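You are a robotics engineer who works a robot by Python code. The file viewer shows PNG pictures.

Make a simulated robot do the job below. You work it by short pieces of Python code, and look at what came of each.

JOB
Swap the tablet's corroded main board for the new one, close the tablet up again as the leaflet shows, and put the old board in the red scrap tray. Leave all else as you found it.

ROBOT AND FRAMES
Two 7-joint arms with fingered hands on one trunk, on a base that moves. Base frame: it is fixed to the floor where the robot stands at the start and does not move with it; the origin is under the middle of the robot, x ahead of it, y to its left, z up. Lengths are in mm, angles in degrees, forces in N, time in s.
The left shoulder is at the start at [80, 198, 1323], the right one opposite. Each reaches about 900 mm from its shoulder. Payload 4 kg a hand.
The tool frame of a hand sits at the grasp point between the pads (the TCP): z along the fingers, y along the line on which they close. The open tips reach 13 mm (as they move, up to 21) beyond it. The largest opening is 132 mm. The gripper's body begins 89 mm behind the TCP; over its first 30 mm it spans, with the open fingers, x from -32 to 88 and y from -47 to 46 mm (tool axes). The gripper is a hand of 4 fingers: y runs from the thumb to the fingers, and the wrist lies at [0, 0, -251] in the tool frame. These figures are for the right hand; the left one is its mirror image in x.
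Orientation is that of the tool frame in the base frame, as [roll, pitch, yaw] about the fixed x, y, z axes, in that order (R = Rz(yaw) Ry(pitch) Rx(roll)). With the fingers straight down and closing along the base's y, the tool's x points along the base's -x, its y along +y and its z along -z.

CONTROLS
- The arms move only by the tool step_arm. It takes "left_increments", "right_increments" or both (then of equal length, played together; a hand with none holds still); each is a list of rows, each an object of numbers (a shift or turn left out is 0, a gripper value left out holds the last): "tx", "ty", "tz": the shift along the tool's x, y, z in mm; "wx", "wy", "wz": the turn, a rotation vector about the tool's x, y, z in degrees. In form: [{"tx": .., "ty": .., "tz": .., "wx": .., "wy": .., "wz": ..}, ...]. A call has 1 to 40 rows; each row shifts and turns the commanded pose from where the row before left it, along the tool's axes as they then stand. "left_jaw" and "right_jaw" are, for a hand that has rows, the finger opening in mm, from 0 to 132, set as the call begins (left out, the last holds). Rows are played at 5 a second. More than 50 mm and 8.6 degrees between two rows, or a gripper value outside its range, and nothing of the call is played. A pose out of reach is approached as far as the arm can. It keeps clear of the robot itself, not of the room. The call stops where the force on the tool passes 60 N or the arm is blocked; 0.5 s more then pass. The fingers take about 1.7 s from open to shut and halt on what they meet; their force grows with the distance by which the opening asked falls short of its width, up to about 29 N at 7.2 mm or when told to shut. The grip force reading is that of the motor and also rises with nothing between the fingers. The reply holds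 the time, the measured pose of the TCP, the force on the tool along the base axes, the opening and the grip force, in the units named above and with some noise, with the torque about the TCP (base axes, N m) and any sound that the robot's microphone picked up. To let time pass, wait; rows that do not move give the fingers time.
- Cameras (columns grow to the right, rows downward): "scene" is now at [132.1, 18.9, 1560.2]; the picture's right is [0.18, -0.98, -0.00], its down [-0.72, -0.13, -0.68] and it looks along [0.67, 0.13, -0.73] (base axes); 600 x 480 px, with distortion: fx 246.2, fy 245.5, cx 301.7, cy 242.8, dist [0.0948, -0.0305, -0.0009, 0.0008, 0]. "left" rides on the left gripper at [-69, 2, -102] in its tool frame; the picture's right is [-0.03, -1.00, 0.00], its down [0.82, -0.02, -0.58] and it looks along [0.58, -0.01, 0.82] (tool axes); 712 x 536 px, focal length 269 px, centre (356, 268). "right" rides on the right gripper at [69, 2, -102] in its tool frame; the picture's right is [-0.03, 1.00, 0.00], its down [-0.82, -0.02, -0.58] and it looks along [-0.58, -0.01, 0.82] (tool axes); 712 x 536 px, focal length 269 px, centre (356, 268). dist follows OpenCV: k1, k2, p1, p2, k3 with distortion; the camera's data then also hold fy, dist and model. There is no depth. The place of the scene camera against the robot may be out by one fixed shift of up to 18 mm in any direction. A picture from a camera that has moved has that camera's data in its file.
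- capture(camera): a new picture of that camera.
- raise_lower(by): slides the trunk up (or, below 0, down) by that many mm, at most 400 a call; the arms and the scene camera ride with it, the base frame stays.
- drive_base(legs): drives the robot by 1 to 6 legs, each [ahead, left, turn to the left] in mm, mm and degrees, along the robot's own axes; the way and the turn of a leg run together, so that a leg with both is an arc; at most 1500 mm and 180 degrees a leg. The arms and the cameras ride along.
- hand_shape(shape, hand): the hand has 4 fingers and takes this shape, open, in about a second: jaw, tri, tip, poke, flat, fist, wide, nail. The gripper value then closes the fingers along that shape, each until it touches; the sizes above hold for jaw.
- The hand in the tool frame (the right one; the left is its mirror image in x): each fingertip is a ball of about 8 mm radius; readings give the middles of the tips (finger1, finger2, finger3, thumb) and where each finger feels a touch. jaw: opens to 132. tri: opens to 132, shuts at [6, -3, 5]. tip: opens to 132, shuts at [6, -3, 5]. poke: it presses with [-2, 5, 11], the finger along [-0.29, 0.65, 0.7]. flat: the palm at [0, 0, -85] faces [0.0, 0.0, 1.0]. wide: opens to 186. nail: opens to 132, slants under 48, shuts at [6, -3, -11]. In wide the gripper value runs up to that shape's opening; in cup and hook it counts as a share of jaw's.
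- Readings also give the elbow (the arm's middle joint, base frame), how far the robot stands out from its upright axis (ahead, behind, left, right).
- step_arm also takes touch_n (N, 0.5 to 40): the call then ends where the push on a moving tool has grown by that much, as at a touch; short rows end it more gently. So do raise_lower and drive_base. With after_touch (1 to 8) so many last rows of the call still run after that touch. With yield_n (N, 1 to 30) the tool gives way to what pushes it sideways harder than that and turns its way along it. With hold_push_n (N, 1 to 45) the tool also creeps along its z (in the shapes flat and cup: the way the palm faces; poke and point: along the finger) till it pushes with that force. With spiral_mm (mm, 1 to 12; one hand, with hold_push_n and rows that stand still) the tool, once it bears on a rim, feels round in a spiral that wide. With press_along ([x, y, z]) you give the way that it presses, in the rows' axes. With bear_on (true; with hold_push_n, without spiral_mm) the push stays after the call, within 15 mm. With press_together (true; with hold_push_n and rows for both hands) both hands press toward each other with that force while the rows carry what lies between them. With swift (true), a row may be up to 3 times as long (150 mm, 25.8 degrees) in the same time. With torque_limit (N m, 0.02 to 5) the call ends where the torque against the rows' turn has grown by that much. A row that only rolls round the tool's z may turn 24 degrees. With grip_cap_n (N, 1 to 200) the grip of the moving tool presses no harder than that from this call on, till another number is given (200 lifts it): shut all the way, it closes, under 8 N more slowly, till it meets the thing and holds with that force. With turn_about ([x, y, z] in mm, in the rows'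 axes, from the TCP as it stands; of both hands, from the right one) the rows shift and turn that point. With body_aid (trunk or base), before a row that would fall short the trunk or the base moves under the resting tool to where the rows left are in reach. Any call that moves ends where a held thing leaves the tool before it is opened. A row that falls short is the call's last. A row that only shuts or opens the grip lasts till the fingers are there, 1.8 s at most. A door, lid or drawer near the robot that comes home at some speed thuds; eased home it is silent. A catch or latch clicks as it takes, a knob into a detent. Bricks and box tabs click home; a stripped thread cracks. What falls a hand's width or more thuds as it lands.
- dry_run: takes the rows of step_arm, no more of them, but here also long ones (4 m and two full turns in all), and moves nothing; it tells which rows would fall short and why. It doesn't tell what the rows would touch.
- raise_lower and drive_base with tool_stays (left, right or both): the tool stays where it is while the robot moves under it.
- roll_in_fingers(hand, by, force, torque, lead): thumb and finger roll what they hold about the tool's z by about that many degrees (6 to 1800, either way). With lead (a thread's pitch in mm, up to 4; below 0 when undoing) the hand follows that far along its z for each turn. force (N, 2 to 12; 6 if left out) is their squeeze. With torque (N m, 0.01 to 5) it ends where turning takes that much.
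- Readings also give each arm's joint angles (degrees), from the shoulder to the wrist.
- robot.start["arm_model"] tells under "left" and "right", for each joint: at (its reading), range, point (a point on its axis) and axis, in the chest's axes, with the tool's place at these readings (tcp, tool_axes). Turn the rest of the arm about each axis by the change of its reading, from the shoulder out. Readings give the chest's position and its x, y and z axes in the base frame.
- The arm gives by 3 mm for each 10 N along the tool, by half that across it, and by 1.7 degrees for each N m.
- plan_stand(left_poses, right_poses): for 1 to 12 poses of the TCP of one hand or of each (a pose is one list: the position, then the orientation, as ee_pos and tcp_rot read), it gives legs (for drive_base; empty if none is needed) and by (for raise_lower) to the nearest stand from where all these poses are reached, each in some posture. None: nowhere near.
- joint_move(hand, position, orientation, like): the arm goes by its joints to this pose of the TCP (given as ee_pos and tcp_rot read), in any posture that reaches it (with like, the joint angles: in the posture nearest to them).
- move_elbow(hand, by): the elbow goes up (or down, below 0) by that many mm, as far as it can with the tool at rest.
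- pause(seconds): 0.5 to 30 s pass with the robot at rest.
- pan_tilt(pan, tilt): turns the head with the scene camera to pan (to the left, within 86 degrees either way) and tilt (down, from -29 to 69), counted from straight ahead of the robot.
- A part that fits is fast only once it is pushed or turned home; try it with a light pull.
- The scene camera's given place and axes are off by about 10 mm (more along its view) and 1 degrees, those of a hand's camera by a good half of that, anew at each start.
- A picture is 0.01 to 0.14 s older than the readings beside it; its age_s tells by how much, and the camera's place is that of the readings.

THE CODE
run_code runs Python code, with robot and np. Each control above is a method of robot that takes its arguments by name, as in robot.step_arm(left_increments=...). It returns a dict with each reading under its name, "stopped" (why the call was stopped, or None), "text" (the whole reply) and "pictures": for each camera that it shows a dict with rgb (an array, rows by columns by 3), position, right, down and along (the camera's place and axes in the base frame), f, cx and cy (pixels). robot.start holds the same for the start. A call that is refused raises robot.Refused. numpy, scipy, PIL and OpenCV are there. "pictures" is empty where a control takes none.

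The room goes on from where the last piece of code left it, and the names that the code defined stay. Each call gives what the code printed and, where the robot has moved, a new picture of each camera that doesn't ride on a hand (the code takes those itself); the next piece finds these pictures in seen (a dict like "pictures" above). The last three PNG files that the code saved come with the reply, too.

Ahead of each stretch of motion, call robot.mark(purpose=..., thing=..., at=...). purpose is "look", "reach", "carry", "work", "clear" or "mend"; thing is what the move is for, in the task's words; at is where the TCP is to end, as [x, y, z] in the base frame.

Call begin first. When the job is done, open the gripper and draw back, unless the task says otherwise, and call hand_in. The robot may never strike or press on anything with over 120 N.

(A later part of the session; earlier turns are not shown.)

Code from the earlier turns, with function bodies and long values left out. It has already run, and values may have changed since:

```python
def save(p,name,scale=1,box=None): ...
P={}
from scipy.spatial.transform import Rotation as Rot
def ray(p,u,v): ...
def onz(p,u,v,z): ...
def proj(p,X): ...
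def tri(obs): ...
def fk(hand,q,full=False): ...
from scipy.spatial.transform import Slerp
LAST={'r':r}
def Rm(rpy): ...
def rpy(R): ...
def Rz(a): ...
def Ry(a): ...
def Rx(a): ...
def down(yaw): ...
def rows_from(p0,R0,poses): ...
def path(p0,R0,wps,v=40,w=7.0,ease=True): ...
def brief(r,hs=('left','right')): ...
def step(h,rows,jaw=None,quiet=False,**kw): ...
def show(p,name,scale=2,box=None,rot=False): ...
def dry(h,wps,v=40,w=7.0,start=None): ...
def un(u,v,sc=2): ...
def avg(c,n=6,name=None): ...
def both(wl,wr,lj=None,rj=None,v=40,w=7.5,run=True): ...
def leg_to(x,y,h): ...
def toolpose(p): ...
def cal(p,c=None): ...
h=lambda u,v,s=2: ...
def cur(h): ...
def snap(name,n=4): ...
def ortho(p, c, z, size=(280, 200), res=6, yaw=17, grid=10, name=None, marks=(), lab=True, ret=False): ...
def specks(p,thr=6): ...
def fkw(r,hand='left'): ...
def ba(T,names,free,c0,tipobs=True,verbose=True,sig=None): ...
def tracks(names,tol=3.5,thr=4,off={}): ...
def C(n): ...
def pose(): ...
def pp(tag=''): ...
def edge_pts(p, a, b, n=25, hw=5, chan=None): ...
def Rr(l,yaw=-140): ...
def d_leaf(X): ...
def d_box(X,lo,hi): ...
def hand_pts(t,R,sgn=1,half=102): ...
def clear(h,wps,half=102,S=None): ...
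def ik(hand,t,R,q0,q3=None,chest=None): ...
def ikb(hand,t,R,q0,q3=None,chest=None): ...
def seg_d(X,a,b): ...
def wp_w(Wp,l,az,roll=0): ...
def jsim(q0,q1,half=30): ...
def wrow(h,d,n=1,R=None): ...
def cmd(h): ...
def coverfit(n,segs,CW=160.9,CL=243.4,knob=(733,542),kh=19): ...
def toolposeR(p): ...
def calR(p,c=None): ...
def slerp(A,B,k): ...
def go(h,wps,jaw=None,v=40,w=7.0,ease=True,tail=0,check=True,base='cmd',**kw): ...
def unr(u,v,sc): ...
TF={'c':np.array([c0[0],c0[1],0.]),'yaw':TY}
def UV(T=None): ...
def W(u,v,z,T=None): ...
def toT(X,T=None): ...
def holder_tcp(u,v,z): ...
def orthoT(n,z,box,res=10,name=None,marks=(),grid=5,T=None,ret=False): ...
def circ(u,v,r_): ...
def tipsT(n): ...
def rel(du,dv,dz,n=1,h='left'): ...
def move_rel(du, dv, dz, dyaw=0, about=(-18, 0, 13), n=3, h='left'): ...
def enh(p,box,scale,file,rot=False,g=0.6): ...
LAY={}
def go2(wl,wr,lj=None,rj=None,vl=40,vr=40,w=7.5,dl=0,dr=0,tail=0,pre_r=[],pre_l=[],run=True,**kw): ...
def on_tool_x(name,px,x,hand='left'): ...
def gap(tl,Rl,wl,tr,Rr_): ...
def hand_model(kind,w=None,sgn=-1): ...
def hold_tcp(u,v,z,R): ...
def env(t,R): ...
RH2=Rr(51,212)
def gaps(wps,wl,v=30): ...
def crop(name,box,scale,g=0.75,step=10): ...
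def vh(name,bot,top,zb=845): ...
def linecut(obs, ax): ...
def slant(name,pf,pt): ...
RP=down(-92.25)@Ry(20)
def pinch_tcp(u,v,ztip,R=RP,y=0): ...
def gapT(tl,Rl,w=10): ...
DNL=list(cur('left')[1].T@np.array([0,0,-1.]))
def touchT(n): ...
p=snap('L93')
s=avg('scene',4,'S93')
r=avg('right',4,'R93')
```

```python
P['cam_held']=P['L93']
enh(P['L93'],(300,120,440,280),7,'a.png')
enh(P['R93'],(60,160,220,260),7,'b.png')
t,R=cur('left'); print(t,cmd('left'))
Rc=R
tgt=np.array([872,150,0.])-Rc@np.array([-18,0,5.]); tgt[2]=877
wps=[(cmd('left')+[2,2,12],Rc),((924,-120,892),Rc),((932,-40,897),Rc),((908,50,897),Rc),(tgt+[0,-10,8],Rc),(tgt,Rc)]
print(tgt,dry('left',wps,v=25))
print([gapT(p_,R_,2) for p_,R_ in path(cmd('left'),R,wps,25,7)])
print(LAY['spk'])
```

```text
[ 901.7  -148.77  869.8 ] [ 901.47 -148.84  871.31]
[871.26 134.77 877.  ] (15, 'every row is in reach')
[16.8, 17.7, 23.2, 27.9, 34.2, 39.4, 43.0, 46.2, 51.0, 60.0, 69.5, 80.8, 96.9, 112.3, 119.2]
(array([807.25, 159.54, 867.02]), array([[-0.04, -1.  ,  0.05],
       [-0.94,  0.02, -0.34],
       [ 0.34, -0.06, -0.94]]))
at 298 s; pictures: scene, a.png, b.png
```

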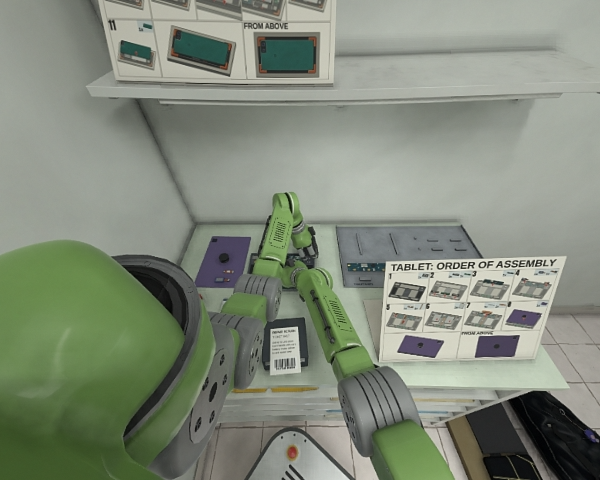

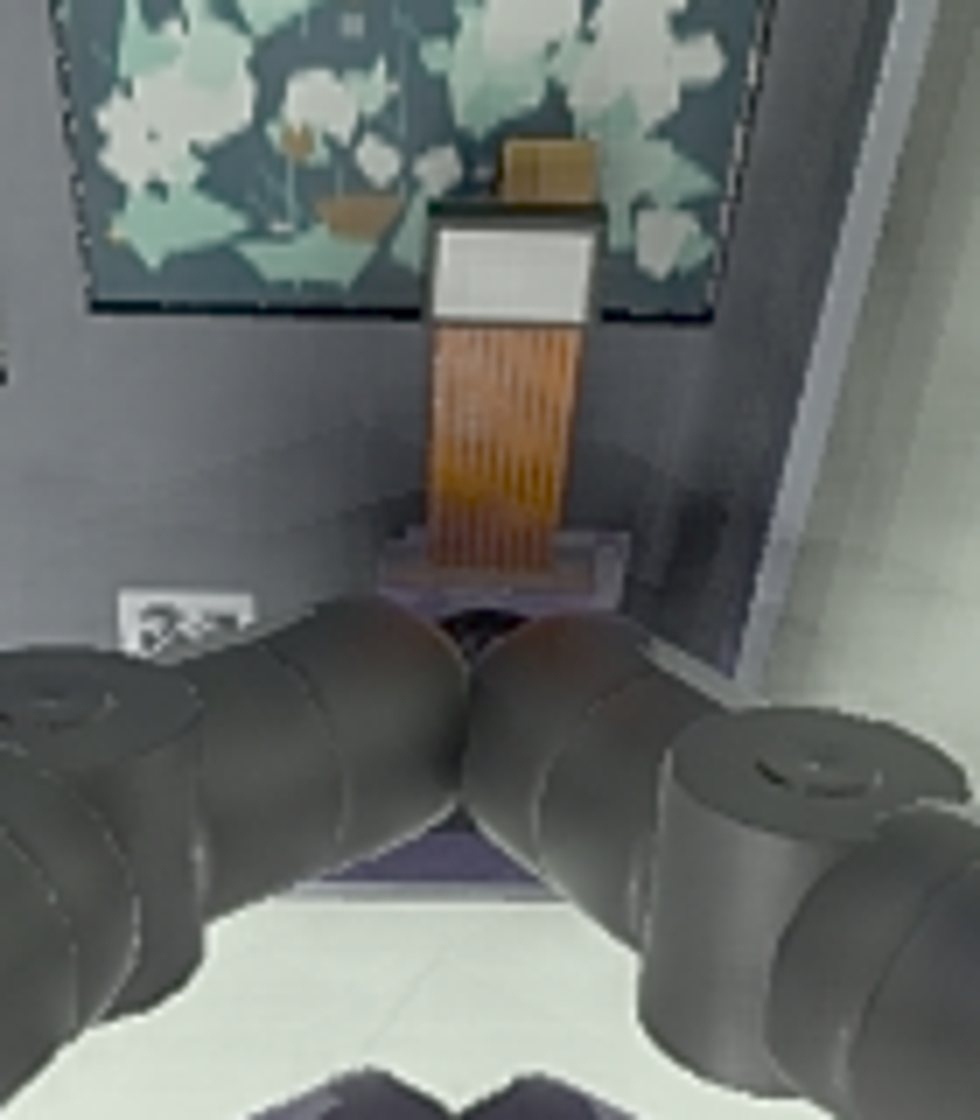

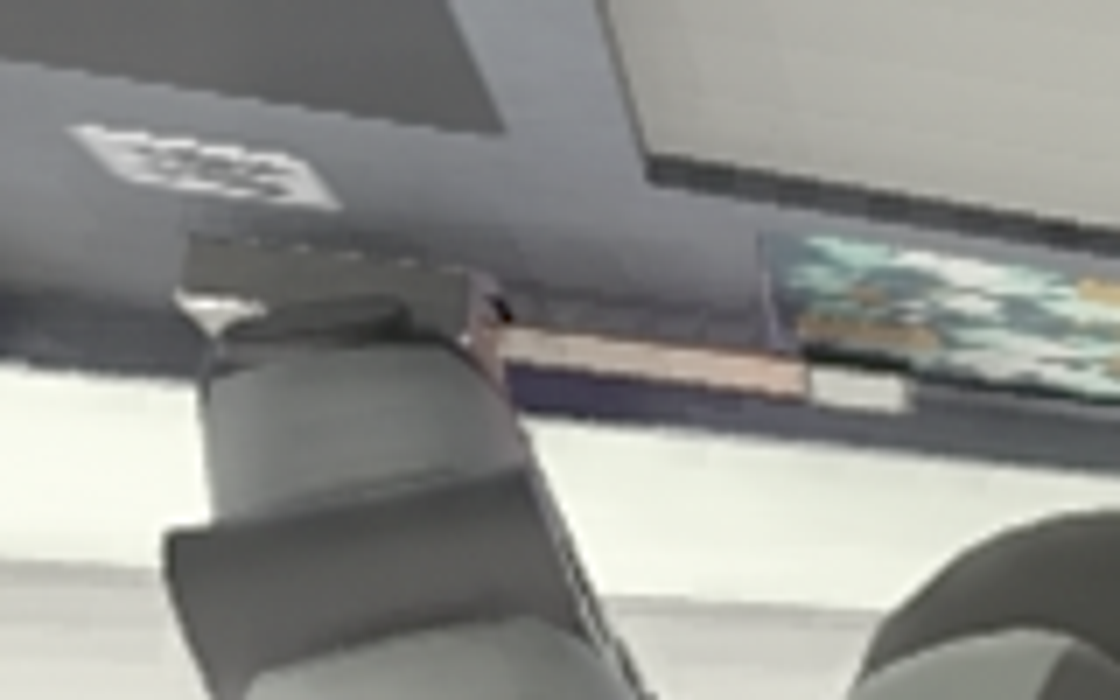

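```python
c0=cmd('left'); Rc=cur('left')[1]
tgt=np.array([962,-140,871.])
wps=[(c0+[0,0,6],Rc),(c0+[14,2,15],Rc),((948,-142,885),Rc),(tgt+[0,0,4],Rc),(tgt,Rc)]
print(dry('left',wps,v=12),[gapT(p_,R_,2) for p_,R_ in path(c0,Rc,wps,12,7)])
robot.mark(purpose='carry',thing='camera module',at=[962,-140,864])
r=go('left',wps,v=12,tail=1)
print(r['left_touch'],r['left_fingertips'])
p=snap('L94'); enh(p,(260,60,480,300),4,'a.png')
r=avg('right',3,'R94'); enh(r,(60,160,260,280),6,'b.png')
```

```text
(9, 'left hand would fall short: row 7, 8 (row 7: joint 5 at its end (1 is at the shoulder); short by 7.0 mm and 0.0 degrees; another posture of the arm reaches the last pose; with body_aid the robot looks for a place from which the rows are in reach)') [16.0, 18.8, 24.7, 32.2, 40.5, 49.5, 58.2, 62.9, 63.2]
Traceback (most recent call last):
  File "code151", line 6, in <module>
    r=go('left',wps,v=12,tail=1)
  File "code57", line 8, in go
    if 'every row is in reach' not in t: raise RuntimeError('NOT MOVED: '+t)
                                         ^^^^^^^^^^^^^^^^^^^^^^^^^^^^^^^^^^^
RuntimeError: NOT MOVED: left hand would fall short: row 7, 8 (row 7: joint 5 at its end (1 is at the shoulder); short by 7.0 mm and 0.0 degrees; another posture of the arm reaches the last pose; with body_aid the robot looks for a place from which the rows are in reach)
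left fingertips at the last pose, as now bent (base frame): [[956.0, -124.0, 859.0], [956.0, -158.0, 872.0], [967.0, -158.0, 872.0], [969.0, -125.0, 859.0]]
at 298 s; pictures: scene
```

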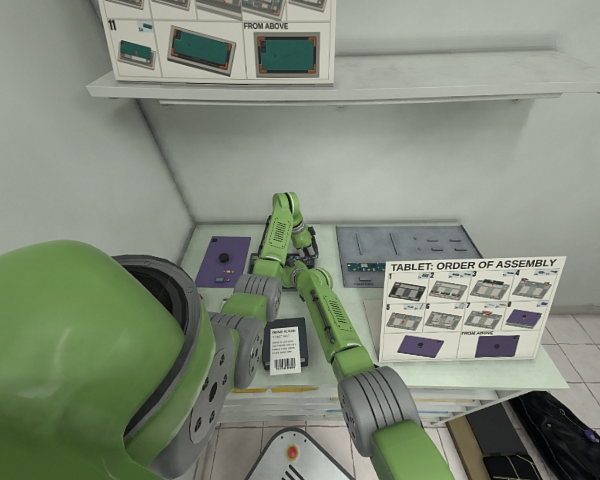

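```python
for x,y in [(950,-140),(950,-120),(952,-100),(955,-80),(950,-60),(955,-40),(900,-205),(880,-215)]:
    tgt=np.array([x,y,862.])
    wps=[(c0+[0,0,6],Rc),(c0+(tgt-c0)*[0.25,0.25,0]+[0,0,15],Rc),(tgt*[1,1,0]+[0,0,883],Rc),(tgt,Rc)]
    print(x,y,dry('left',wps,v=12),min(gapT(p_,Rc,14) for p_ in [w[0] for w in wps]))
```

```text
950 -140 (9, 'left hand would fall short: row 7, 8 (row 7: joint 5 at its end (1 is at the shoulder); short by 5.0 mm and 0.0 degrees; another posture of the arm reaches the last pose; with body_aid the robot looks for a place from which the rows are in reach)') 14.7
950 -120 (10, 'left hand would fall short: row 9 (row 9: joint 5 at its end (1 is at the shoulder); short by 6.0 mm and 0.0 degrees; another posture of the arm reaches the last pose; with body_aid the robot looks for a place from which the rows are in reach)') 14.7
952 -100 (11, 'left hand would fall short: row 10, 11 (row 10: joint 5 at its end (1 is at the shoulder); short by 3.0 mm and 0.0 degrees; another posture of the arm reaches the last pose; with body_aid the robot looks for a place from which the rows are in reach)') 14.7
955 -80 (12, 'left hand would fall short: row 11 (row 11: joint 5 at its end (1 is at the shoulder); short by 4.0 mm and 0.0 degrees; another posture of the arm reaches the last pose; with body_aid the robot looks for a place from which the rows are in reach)') 12.9
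950 -60 (13, 'every row is in reach') 9.7
955 -40 (15, 'every row is in reach') 9.5
900 -205 (10, 'every row is in reach') 14.7
880 -215 (11, 'every row is in reach') 14.7
at 298 s; pictures: scene
```

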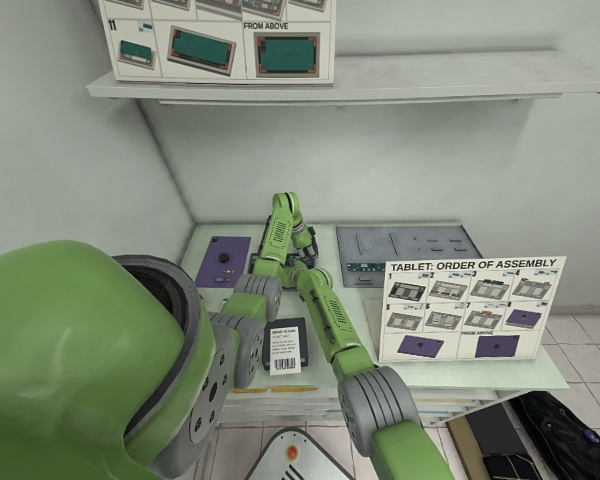

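```python
tgt=np.array([897,-220,872.])
wps=[(c0+[0,0,7],Rc),(c0+[0,-10,16],Rc),((898,-200,887),Rc),(tgt+[0,1,6],Rc),(tgt,Rc)]
print(dry('left',wps+[(tgt-[0,0,13],Rc)],v=13),[gapT(p_,R_,2) for p_,R_ in path(c0,Rc,wps,13,7)])
robot.mark(purpose='carry',thing='camera module',at=[897,-220,864])
r=go('left',wps,v=13,tail=1)
print(r['left_touch'],r['left_fingertips'],r['left_joint angles'])
p=snap('L94'); enh(p,(260,60,480,300),4,'a.png')
r=avg('right',3,'R94'); enh(r,(0,140,200,280),6,'b.png')
```

```text
(10, 'every row is in reach') [16.2, 20.4, 30.9, 41.2, 47.6, 48.3, 48.7, 47.2, 44.9]
left pos [898.5, -219.4, 874.4] rot [-178.7, -20.3, -92.2] F [0.5, 0.5, 0.1] T [0.02, -0.04, -0.01] w 0.2 gf 7.6 q [20.3, 33.4, 13.1, 51.8, 162.9, 111.4, -19.2] elbow [600.5, -42.2, 1102.5]
t 300.2 stopped None ["left joints allow a turn about the tool's z of: [150.0, -190.0]"]
[[-20.5, 5.1, 13.1], None, None, [-20.5, -5.4, 13.0]] [[-18.8, 7.3, 6.3], [17.6, 5.0, 5.1], [17.8, -6.3, 4.6], [-18.5, -5.8, 5.9]] [20.3, 33.4, 13.1, 51.8, 162.9, 111.4, -19.2]
at 300 s; pictures: scene, a.png, b.png
```

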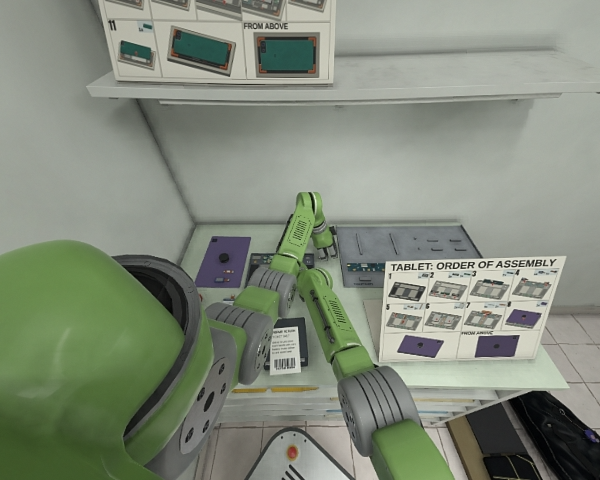

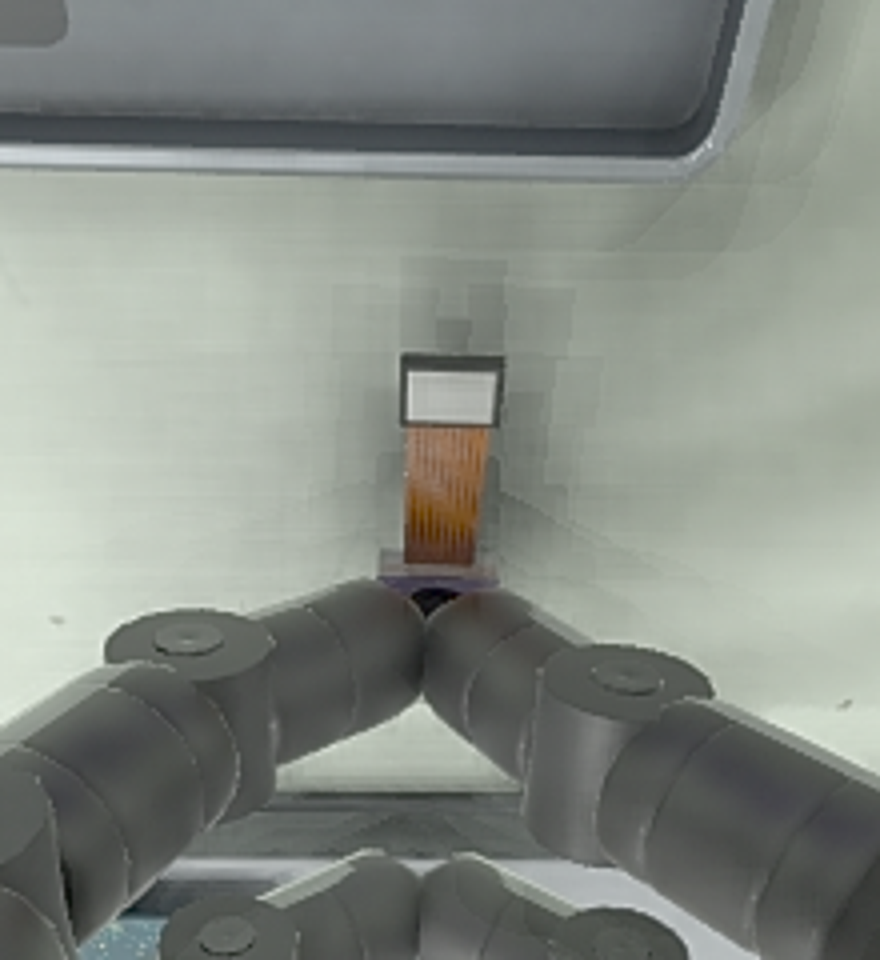

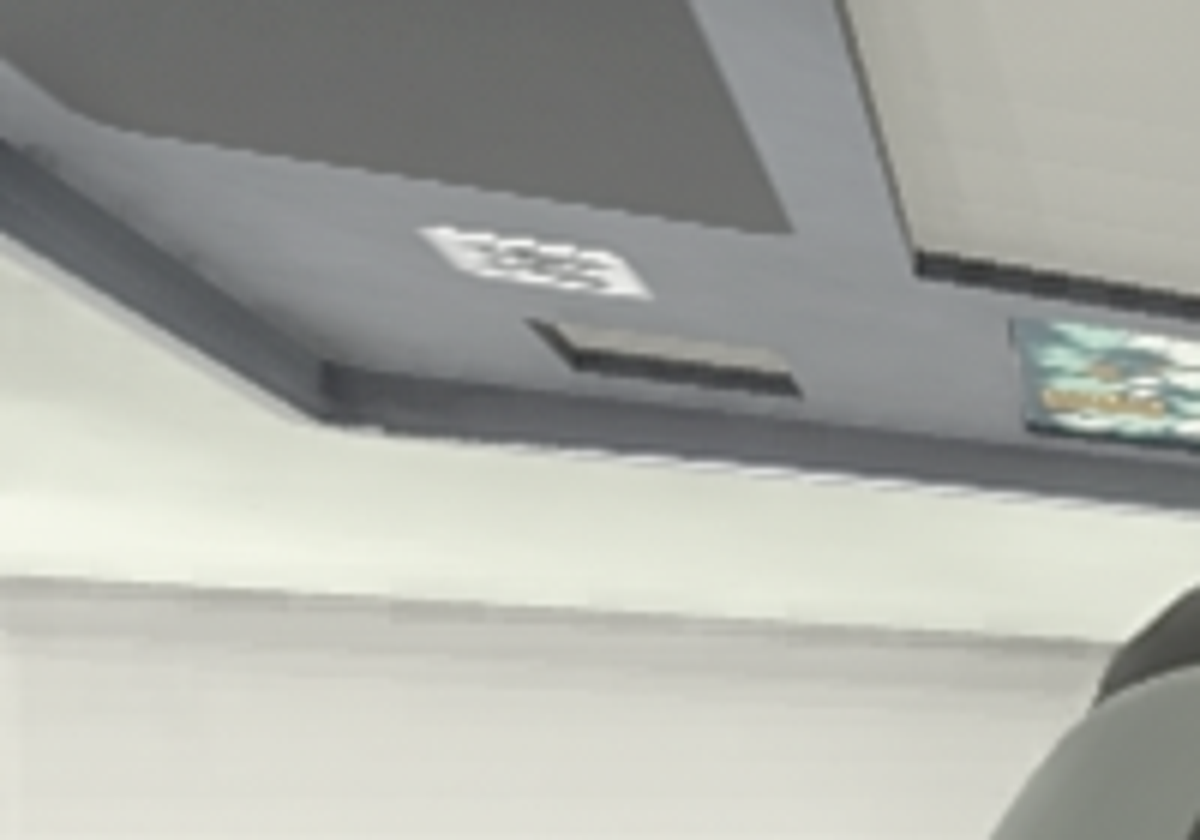

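```python
rows=wrow('left',[0,0,-5],2)+wrow('left',[0,0,-7],7)
print(robot.dry_run(left_increments=rows)['text'].split('\n')[0])
r=step('left',rows,touch_n=1.3)
print(r['left_touch'],r['left_fingertips'],cmd('left'))
p=snap('L95'); enh(p,(260,60,480,300),4,'a.png')
```

```text
every row is in reach
left pos [897.6, -219.2, 864.0] rot [-178.6, -20.3, -92.2] F [0.9, -0.1, 0.8] T [0.01, -0.01, 0.0] w 0.2 gf 6.8 q [20.4, 33.6, 12.2, 51.1, 163.9, 109.5, -18.7] elbow [597.9, -39.8, 1098.3]
t 302.1 stopped stopped in row 7 (left hand): the force on the tool changed by as much as was asked; the commanded pose now lies on the row's line, as far along as the tool got ["left joints allow a turn about the tool's z of: [150.0, -190.0]", "stopped in row 7 (left hand): the force on the tool changed by as much as was asked; the commanded pose now lies on the row's line, as far along as the tool got"]
[[-19.4, 5.2, 12.9], None, None, [-19.7, -6.3, 12.4]] [[-18.8, 7.3, 6.3], [17.6, 5.0, 5.1], [17.8, -6.3, 4.6], [-18.5, -5.8, 5.9]] [ 896.98 -219.8   864.8 ]
at 302 s; pictures: scene, a.png
```

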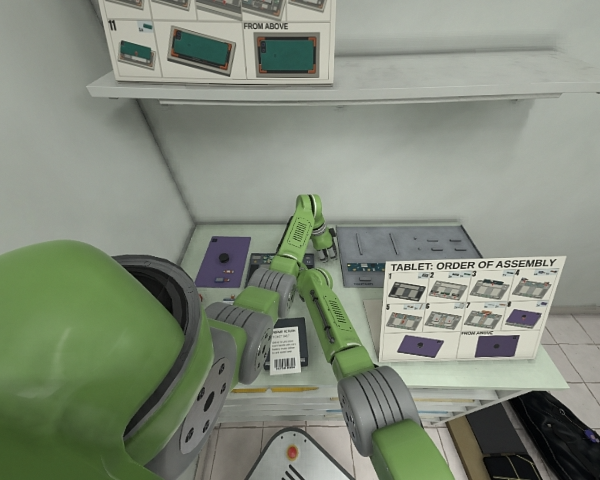

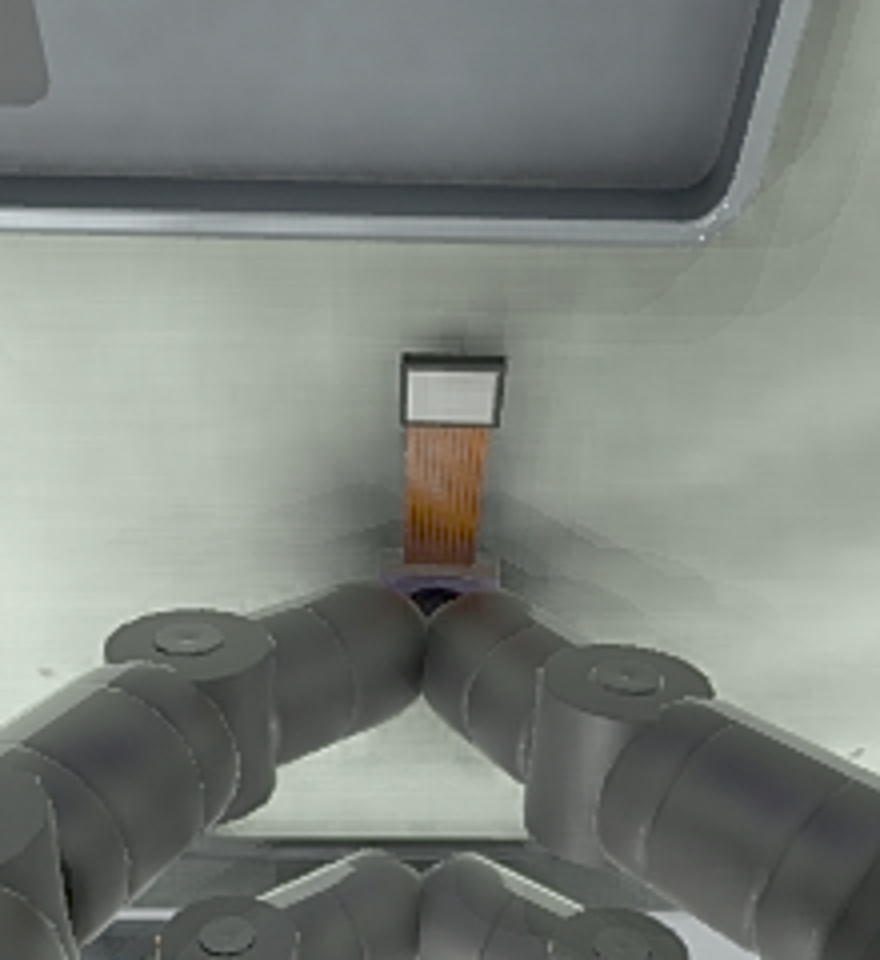

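```python
LAY['cam']=(cmd('left'),cur('left')[1])
robot.mark(purpose='clear',thing='camera module',at=[897,-220,890])
r=step('left',[{},{}]+wrow('left',[0,0,1.5])+wrow('left',[0,0,4])+wrow('left',[0,0,9])+wrow('left',[0,0,9]),jaw=14)
print(r['left_touch'],r['left_fingertips'],cmd('left'))
p=snap('L96'); enh(p,(260,100,480,340),4,'a.png')
orthoT('L93',844.8,(-10,110,20,90),10,'b.png')
orthoT('L89',844.8,(-80,80,20,90),8,'c.png')
```

```text
left pos [896.4, -219.4, 888.1] rot [-178.6, -20.3, -92.2] F [0.9, 0.0, -0.6] T [-0.01, 0.0, 0.04] w 13.8 gf 0.1 q [20.3, 32.3, 15.2, 53.5, 161.2, 114.8, -20.1] elbow [601.4, -39.7, 1103.8]
t 304.3 stopped None ["left joints allow a turn about the tool's z of: [150.0, -190.0]"]
Traceback (most recent call last):
  File "code155", line 4, in <module>
    print(r['left_touch'],r['left_fingertips'],cmd('left'))
          ~^^^^^^^^^^^^^^
KeyError: 'left_touch'
at 304 s; pictures: scene
```

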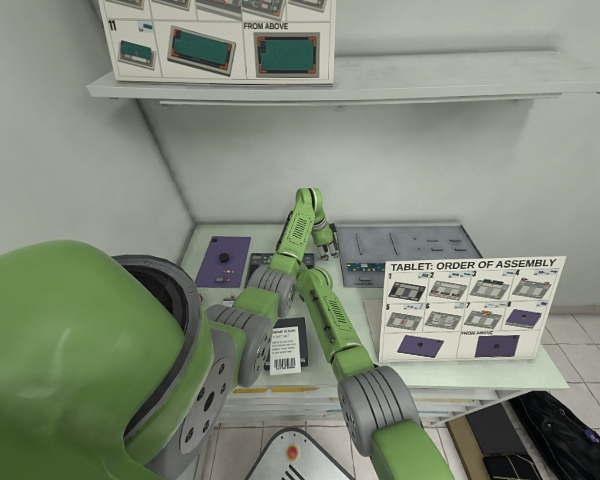

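```python
p=snap('L96'); enh(p,(260,100,480,380),4,'a.png')
print(sorted([k for k in P if k.startswith('L') and k[1:].isdigit() and int(k[1:])>=76],key=lambda k:int(k[1:])))
for k in ['L76','L77','L81','L82','L83','L84','L85','L89','L90','L91']:
    if k in P:
        t,R=toolpose(P[k]); print(k,toT(t).round(1),toT(np.array(P[k]['position'])).round(0),Rot.from_matrix(R).as_euler('xyz',degrees=True).round(0))
orthoT('L89',844.8,(-80,80,20,90),8,'b.png')
orthoT('L90',844.8,(-80,80,20,90),8,'c.png')
```

```text
['L76', 'L77', 'L78', 'L79', 'L80', 'L81', 'L82', 'L83', 'L84', 'L85', 'L86', 'L87', 'L88', 'L89', 'L90', 'L91', 'L92', 'L93', 'L94', 'L95', 'L96']
L76 [-86.1  23.9 858.6] [-84. -45. 961.] [-180.    0.   -2.]
L77 [-87.1  27.1 842.4] [-85. -43. 944.] [-180.   -0.   -2.]
L81 [-80.5  61.9 876.3] [-181.   59.  948.] [-180.  -20.  -92.]
L82 [-83.5  64.  869.9] [-184.   61.  941.] [-180.  -20.  -92.]
L83 [-83.9  62.  865.9] [-183.   59.  938.] [-179.  -20.  -92.]
L84 [-80.2  60.2 867.3] [-180.   52.  939.] [-177.  -20.  -92.]
L85 [-80.   61.2 866.8] [-179.   53.  939.] [-176.  -20.  -92.]
L89 [107.6  59.2 874.5] [  8.  56. 947.] [-179.  -20.  -92.]
L90 [110.1  59.7 865.3] [ 10.  56. 937.] [-179.  -20.  -92.]
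L91 [109.4  64.7 867. ] [ 10.  61. 939.] [-178.  -20.  -92.]
at 304 s; pictures: a.png, b.png, c.png
```

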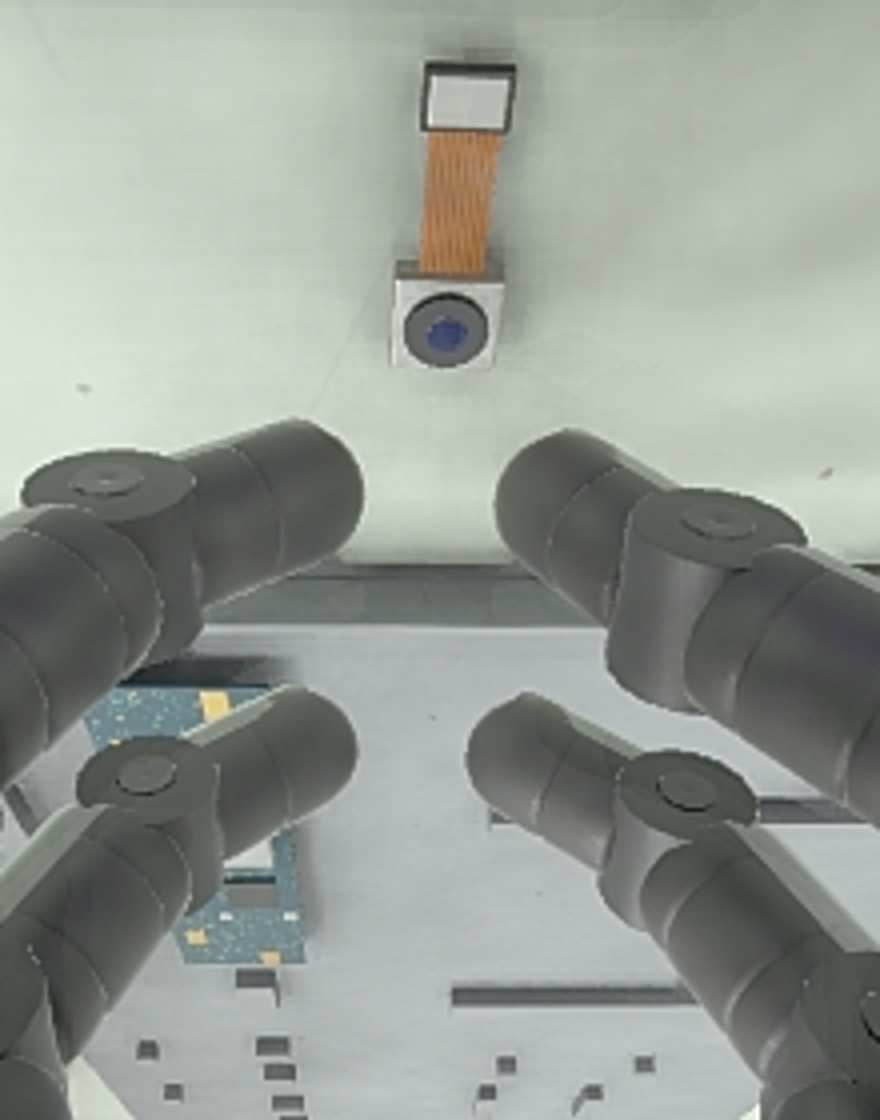

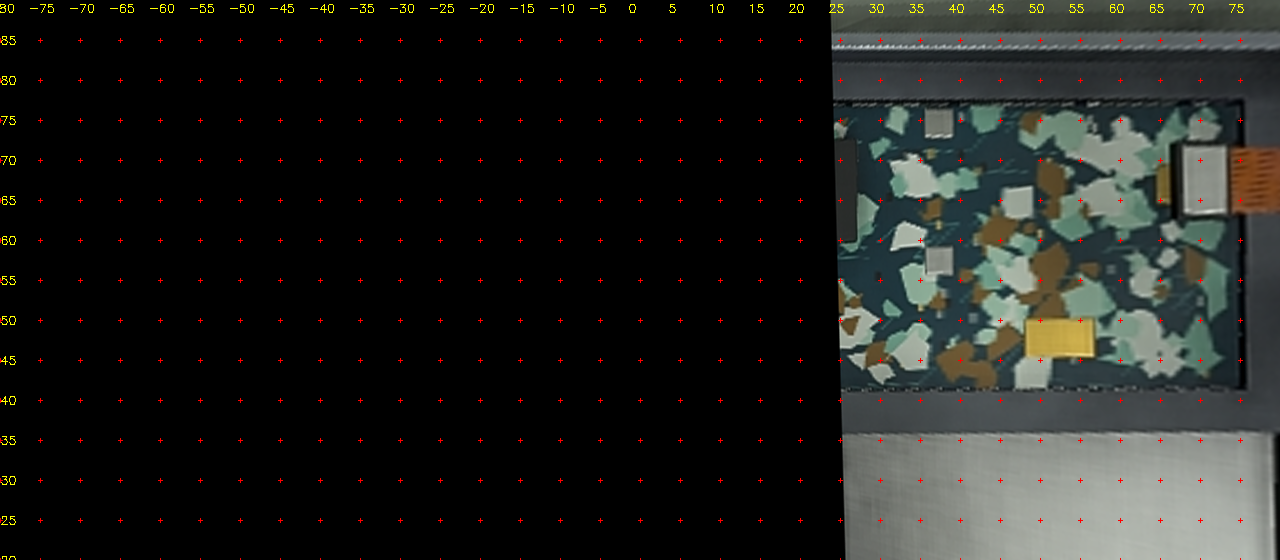

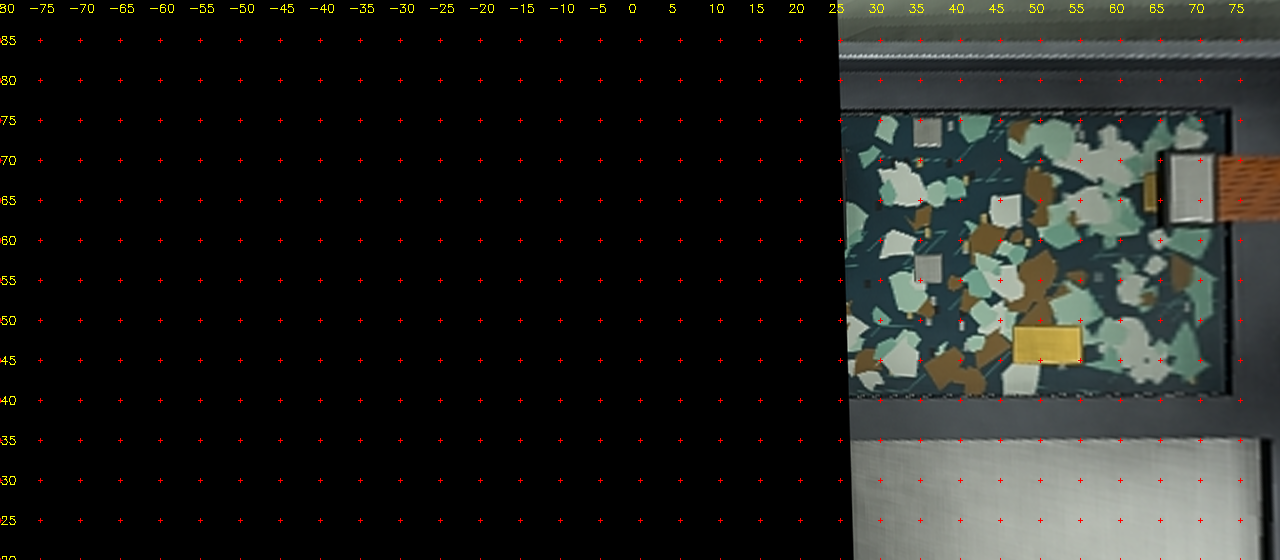

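```python
for k in sorted([k for k in P if k.startswith('L') and k[1:].isdigit() and 44<=int(k[1:])],key=lambda k:int(k[1:])):
    q=C(k); px=proj(q,W(-12,62,846))[0]; d=(W(-12,62,846)-q['position'])
    if 0<px[0]<712 and 0<px[1]<536 and d@q['along']>0: print(k,px.round(0),np.linalg.norm(d).round(0),toT(q['position']).round(0),end=' | ')
```

```text
L44 [432. 317.] 163.0 [-117.    2.  955.] | L47 [399. 217.] 123.0 [-62.  43. 957.] | L48 [406. 229.] 115.0 [-63.  41. 947.] | L49 [403. 234.] 113.0 [-64.  42. 945.] | L50 [399. 264.] 124.0 [-78.  42. 948.] | L51 [401. 266.] 122.0 [-77.  41. 946.] | L52 [401. 265.] 121.0 [-77.  41. 946.] | L53 [402. 262.] 125.0 [-78.  40. 950.] | L54 [398. 253.] 134.0 [-79.  41. 960.] | L57 [297. 341.] 188.0 [-48. -81. 962.] | L58 [292. 358.] 175.0 [-48. -77. 946.] | L59 [292. 353.] 177.0 [-47. -77. 950.] | L60 [296. 344.] 183.0 [-53. -78. 956.] | L61 [198. 448.] 333.0 [-152. -222.  950.] | L62 [207. 435.] 336.0 [-149. -223.  961.] | L63 [458. 344.] 194.0 [ 58. -77. 961.] | L64 [461. 363.] 187.0 [ 57. -79. 947.] | L65 [461. 373.] 185.0 [ 48. -81. 947.] | L66 [460. 333.] 180.0 [ 54. -63. 957.] | L67 [471. 351.] 177.0 [ 58. -67. 945.] | L68 [470. 346.] 179.0 [ 57. -63. 953.] | L69 [289. 443.] 294.0 [ -64. -208.  951.] | L70 [290. 434.] 295.0 [ -64. -206.  958.] | L71 [382. 329.] 169.0 [  5. -63. 958.] | L72 [380. 345.] 157.0 [  3. -60. 944.] | L73 [376. 336.] 161.0 [  1. -60. 950.] | L76 [233. 304.] 172.0 [-81. -47. 960.] | L77 [218. 321.] 160.0 [-82. -44. 943.] | L78 [222. 312.] 164.0 [-82. -43. 950.] | L79 [ 67. 375.] 252.0 [-187.  -92.  942.] | L80 [ 79. 360.] 255.0 [-187.  -91.  951.] | L81 [359. 285.] 198.0 [-182.   56.  947.] | L82 [356. 294.] 197.0 [-185.   58.  940.] | L83 [359. 301.] 196.0 [-185.   56.  937.] | L84 [358. 296.] 193.0 [-181.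   49.  938.] | L85 [357. 297.] 192.0 [-181.   50.  938.] | L86 [358. 292.] 194.0 [-181.   49.  941.] | L87 [449. 346.] 320.0 [-296.  -55.  938.] | L88 [448. 339.] 322.0 [-295.  -56.  944.] |
at 304 s; pictures: none, as the robot has not moved
```

```python
orthoT('L54',845,(-50,50,30,85),12,'a.png')
orthoT('L73',845,(-50,50,30,85),12,'b.png')
enh(P['L81'],(290,230,430,330),8,'c.png')
```

```text
at 304 s; pictures: a.png, b.png, c.png
```

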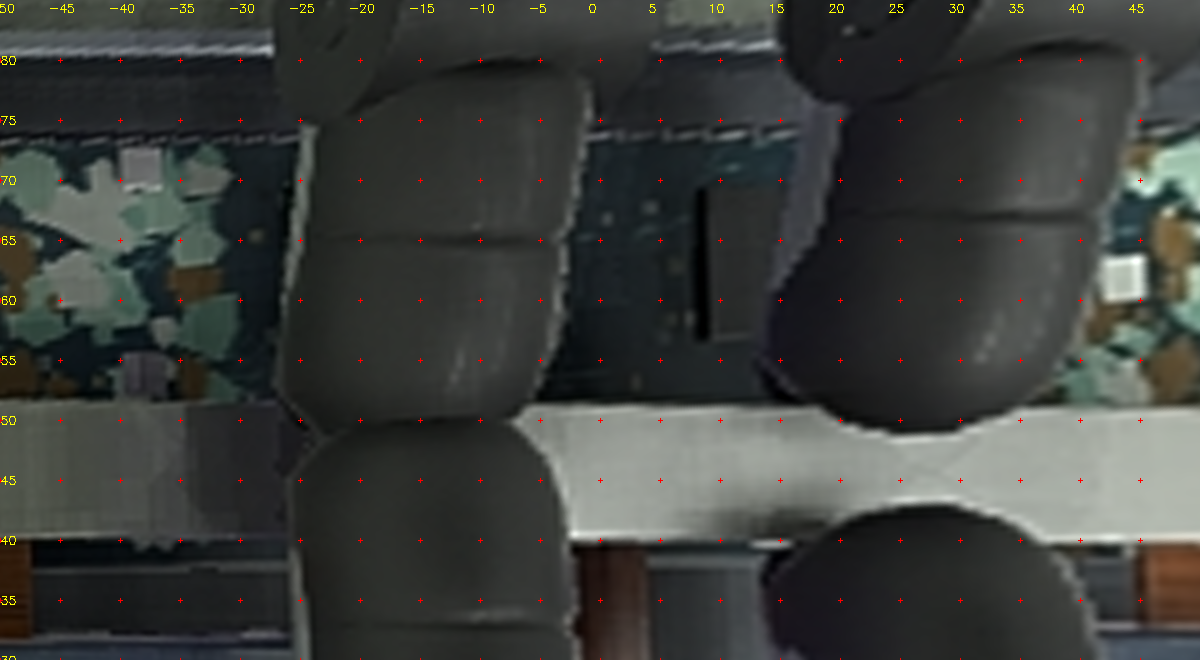

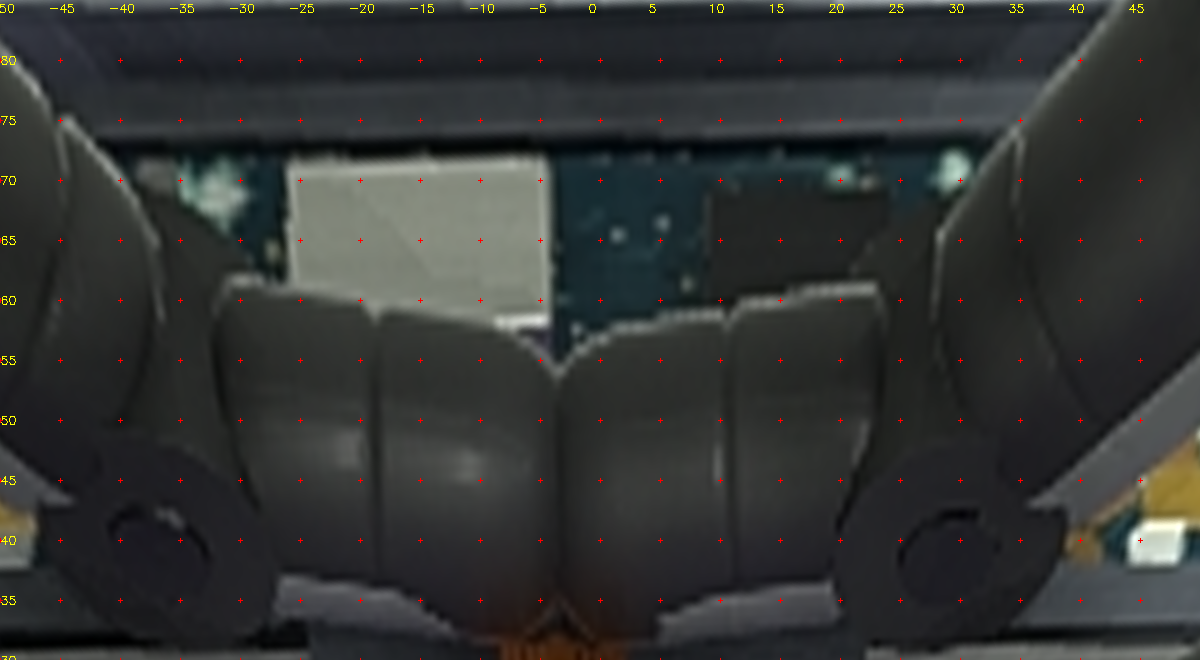

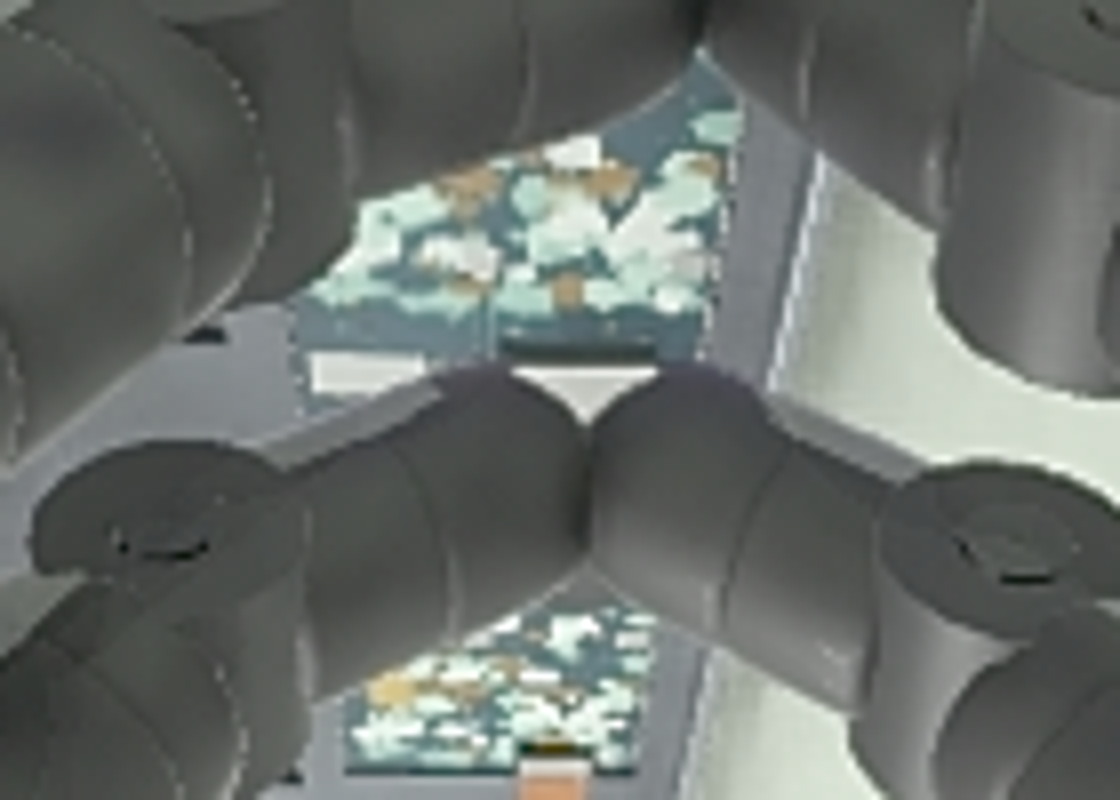

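```python
print(TF)
tr,Rr_=cur('right'); print('right',toT(tr).round(1),toT(tr+np.array(LAST['r']['right_fingertips'])@Rr_.T).round(1))
for roll in (1.5,-3):
    Rk=RP@Rx(roll); t=pinch_tcp(-13,64,853,Rk); print('A',roll,t.round(1),gapT(t,Rk,14),gapT(t+[0,0,20],Rk,14),gapT(t+[0,0,40],Rk,14))
Rk=down(-2.25); t=W(-13,82,842); print('B',t.round(1),gap(t,Rk,31,tr,Rr_),gap(t+[0,0,30],Rk,31,tr,Rr_))
# A with holder moved
def gapT2(tl,Rl,tr,Rr_,w=14):
    A,ra=hand_model('tip',sgn=-1); A=A.copy(); A[:60,1]+=np.sign(A[:60,1])*w/2*np.clip((A[:60,2]+100)/105,0,1); B,rb=hand_model('tip',sgn=1)
    A=tl+A@Rl.T; B=tr+B@Rr_.T; D=np.linalg.norm(A[:,None]-B[None],axis=2)-ra[:,None]-rb[None]; i,j=np.unravel_index(D.argmin(),D.shape); return round(float(D.min()),1),toT(A[i]).round(0),toT(B[j]).round(0)
Rk=RP@Rx(1.5); t=pinch_tcp(-13,64,853,Rk)
print(gapT2(t,Rk,tr,Rr_))
for u,v in [(5,-25),(5,-35),(5,-42),(50,-20),(50,0),(60,10)]:
    print(u,v,gapT2(t,Rk,hold_tcp(u,v,845,RH2),RH2),env(hold_tcp(u,v,845,RH2),RH2))
```

```text
{'c': array([843.1 , -34.86,   0.  ]), 'yaw': np.float64(-2.2505775865846687)}
right [  3.8 -11.1 871.4] [[  5.1 -20.7 854.6]
 [-10.4  -1.4 881.6]
 [ -0.8   5.5 881.9]
 [ 13.3 -12.  855.2]]
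A 1.5 [906.8 -39.6 863.9] -1.1 8.0 18.5
A -3 [907.2 -39.6 863.8] 2.9 10.7 20.6
B [925.5 -25.1 842. ] (33.5, np.int64(61), np.int64(21)) (38.5, np.int64(18), np.int64(4))
(-1.1, array([  9.,  22., 898.]), array([ 14.,   6., 888.]))
5 -25 (5.0, array([  9.,  22., 898.]), array([ 16.,  -2., 889.])) (np.float64(103.36423095965233), np.float64(46.82830090316085), np.float64(617.7052194000562))
5 -35 (13.1, array([  6.,  18., 906.]), array([ 16., -12., 889.])) (np.float64(105.9679893182699), np.float64(39.387489268260055), np.float64(609.345602778427))
5 -42 (19.2, array([  6.,  18., 906.]), array([ 16., -19., 889.])) (np.float64(107.96467205834495), np.float64(34.512469971650646), np.float64(603.5235633439158))
50 -20 (19.7, array([ 12.,  27., 891.]), array([ 32.,  -5., 881.])) (np.float64(66.29820048391392), np.float64(57.16192875119397), np.float64(611.7874329516338))
50 0 (5.5, array([ 14.,  31., 883.]), array([ 32.,  15., 881.])) (np.float64(61.15649635469444), np.float64(72.68515385409523), np.float64(628.9667813286198))
60 10 (8.1, array([ 12.,  27., 891.]), array([ 34.,   9., 889.])) (np.float64(50.95252060617797), np.float64(82.26012053604805), np.float64(635.872327664939))
at 304 s; pictures: none, as the robot has not moved
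```

```python
for k in ['long_held','short_held','batL_held','spk_held','L44']:
    print(k,P[k]['shape'],P[k]['tips'].round(1).tolist())
RB=down(-2.25)
c0=cmd('left'); R0=cur('left')[1]
def slerp(Ra,Rb,k): return Slerp([0,1],Rot.from_matrix([Ra,Rb]))(k).as_matrix()
hov=W(-13,83,862)
wps=[((908,-190,905),slerp(R0,RB,0.15)),((924,-100,905),slerp(R0,RB,0.6)),(hov+[0,-8,18],RB),(hov,RB)]
print(dry('left',wps,v=40,w=8))
tr,Rr_=cur('right')
print([gap(p_,R_,27,tr,Rr_)[0] for p_,R_ in path(c0,R0,wps,40,8)])
print(dry('left',wps+[(hov-[0,0,24],RB)],v=40,w=8))
# red tray from stored pictures
for k,n in (('L62','a.png'),('L87','b.png')):
    ortho(C(k),(660,250),863,(260,300),3,0,20,n)
```

```text
long_held nail [[-17.8, 9.9, -10.7], [17.9, 6.3, -11.6], [17.3, -4.5, -12.1], [-18.0, -8.1, -11.2]]
short_held nail [[-18.3, 6.2, -13.3], [19.0, 10.5, -10.4], [18.0, -10.2, -9.7], [-17.7, -4.7, -13.4]]
batL_held nail [[-18.9, 31.7, -7.9], [17.4, 32.4, -7.8], [18.5, -31.2, -9.0], [-19.6, -30.1, -8.7]]
spk_held tip [[-17.6, 8.5, 4.9], [18.5, 5.1, 5.0], [17.3, -4.6, 4.4], [-18.3, -9.7, 6.0]]
L44 nail [[-17.9, 14.0, -11.2], [17.9, 14.4, -11.0], [17.6, -15.6, -11.1], [-17.6, -16.3, -11.7]]
(14, 'every row is in reach')
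[53.7, 56.5, 55.1, 53.8, 52.8, 46.2, 40.8, 37.2, 35.7, 36.2, 38.4, 40.1, 40.1, 39.3]
(15, 'every row is in reach')
at 304 s; pictures: scene, a.png, b.png
```

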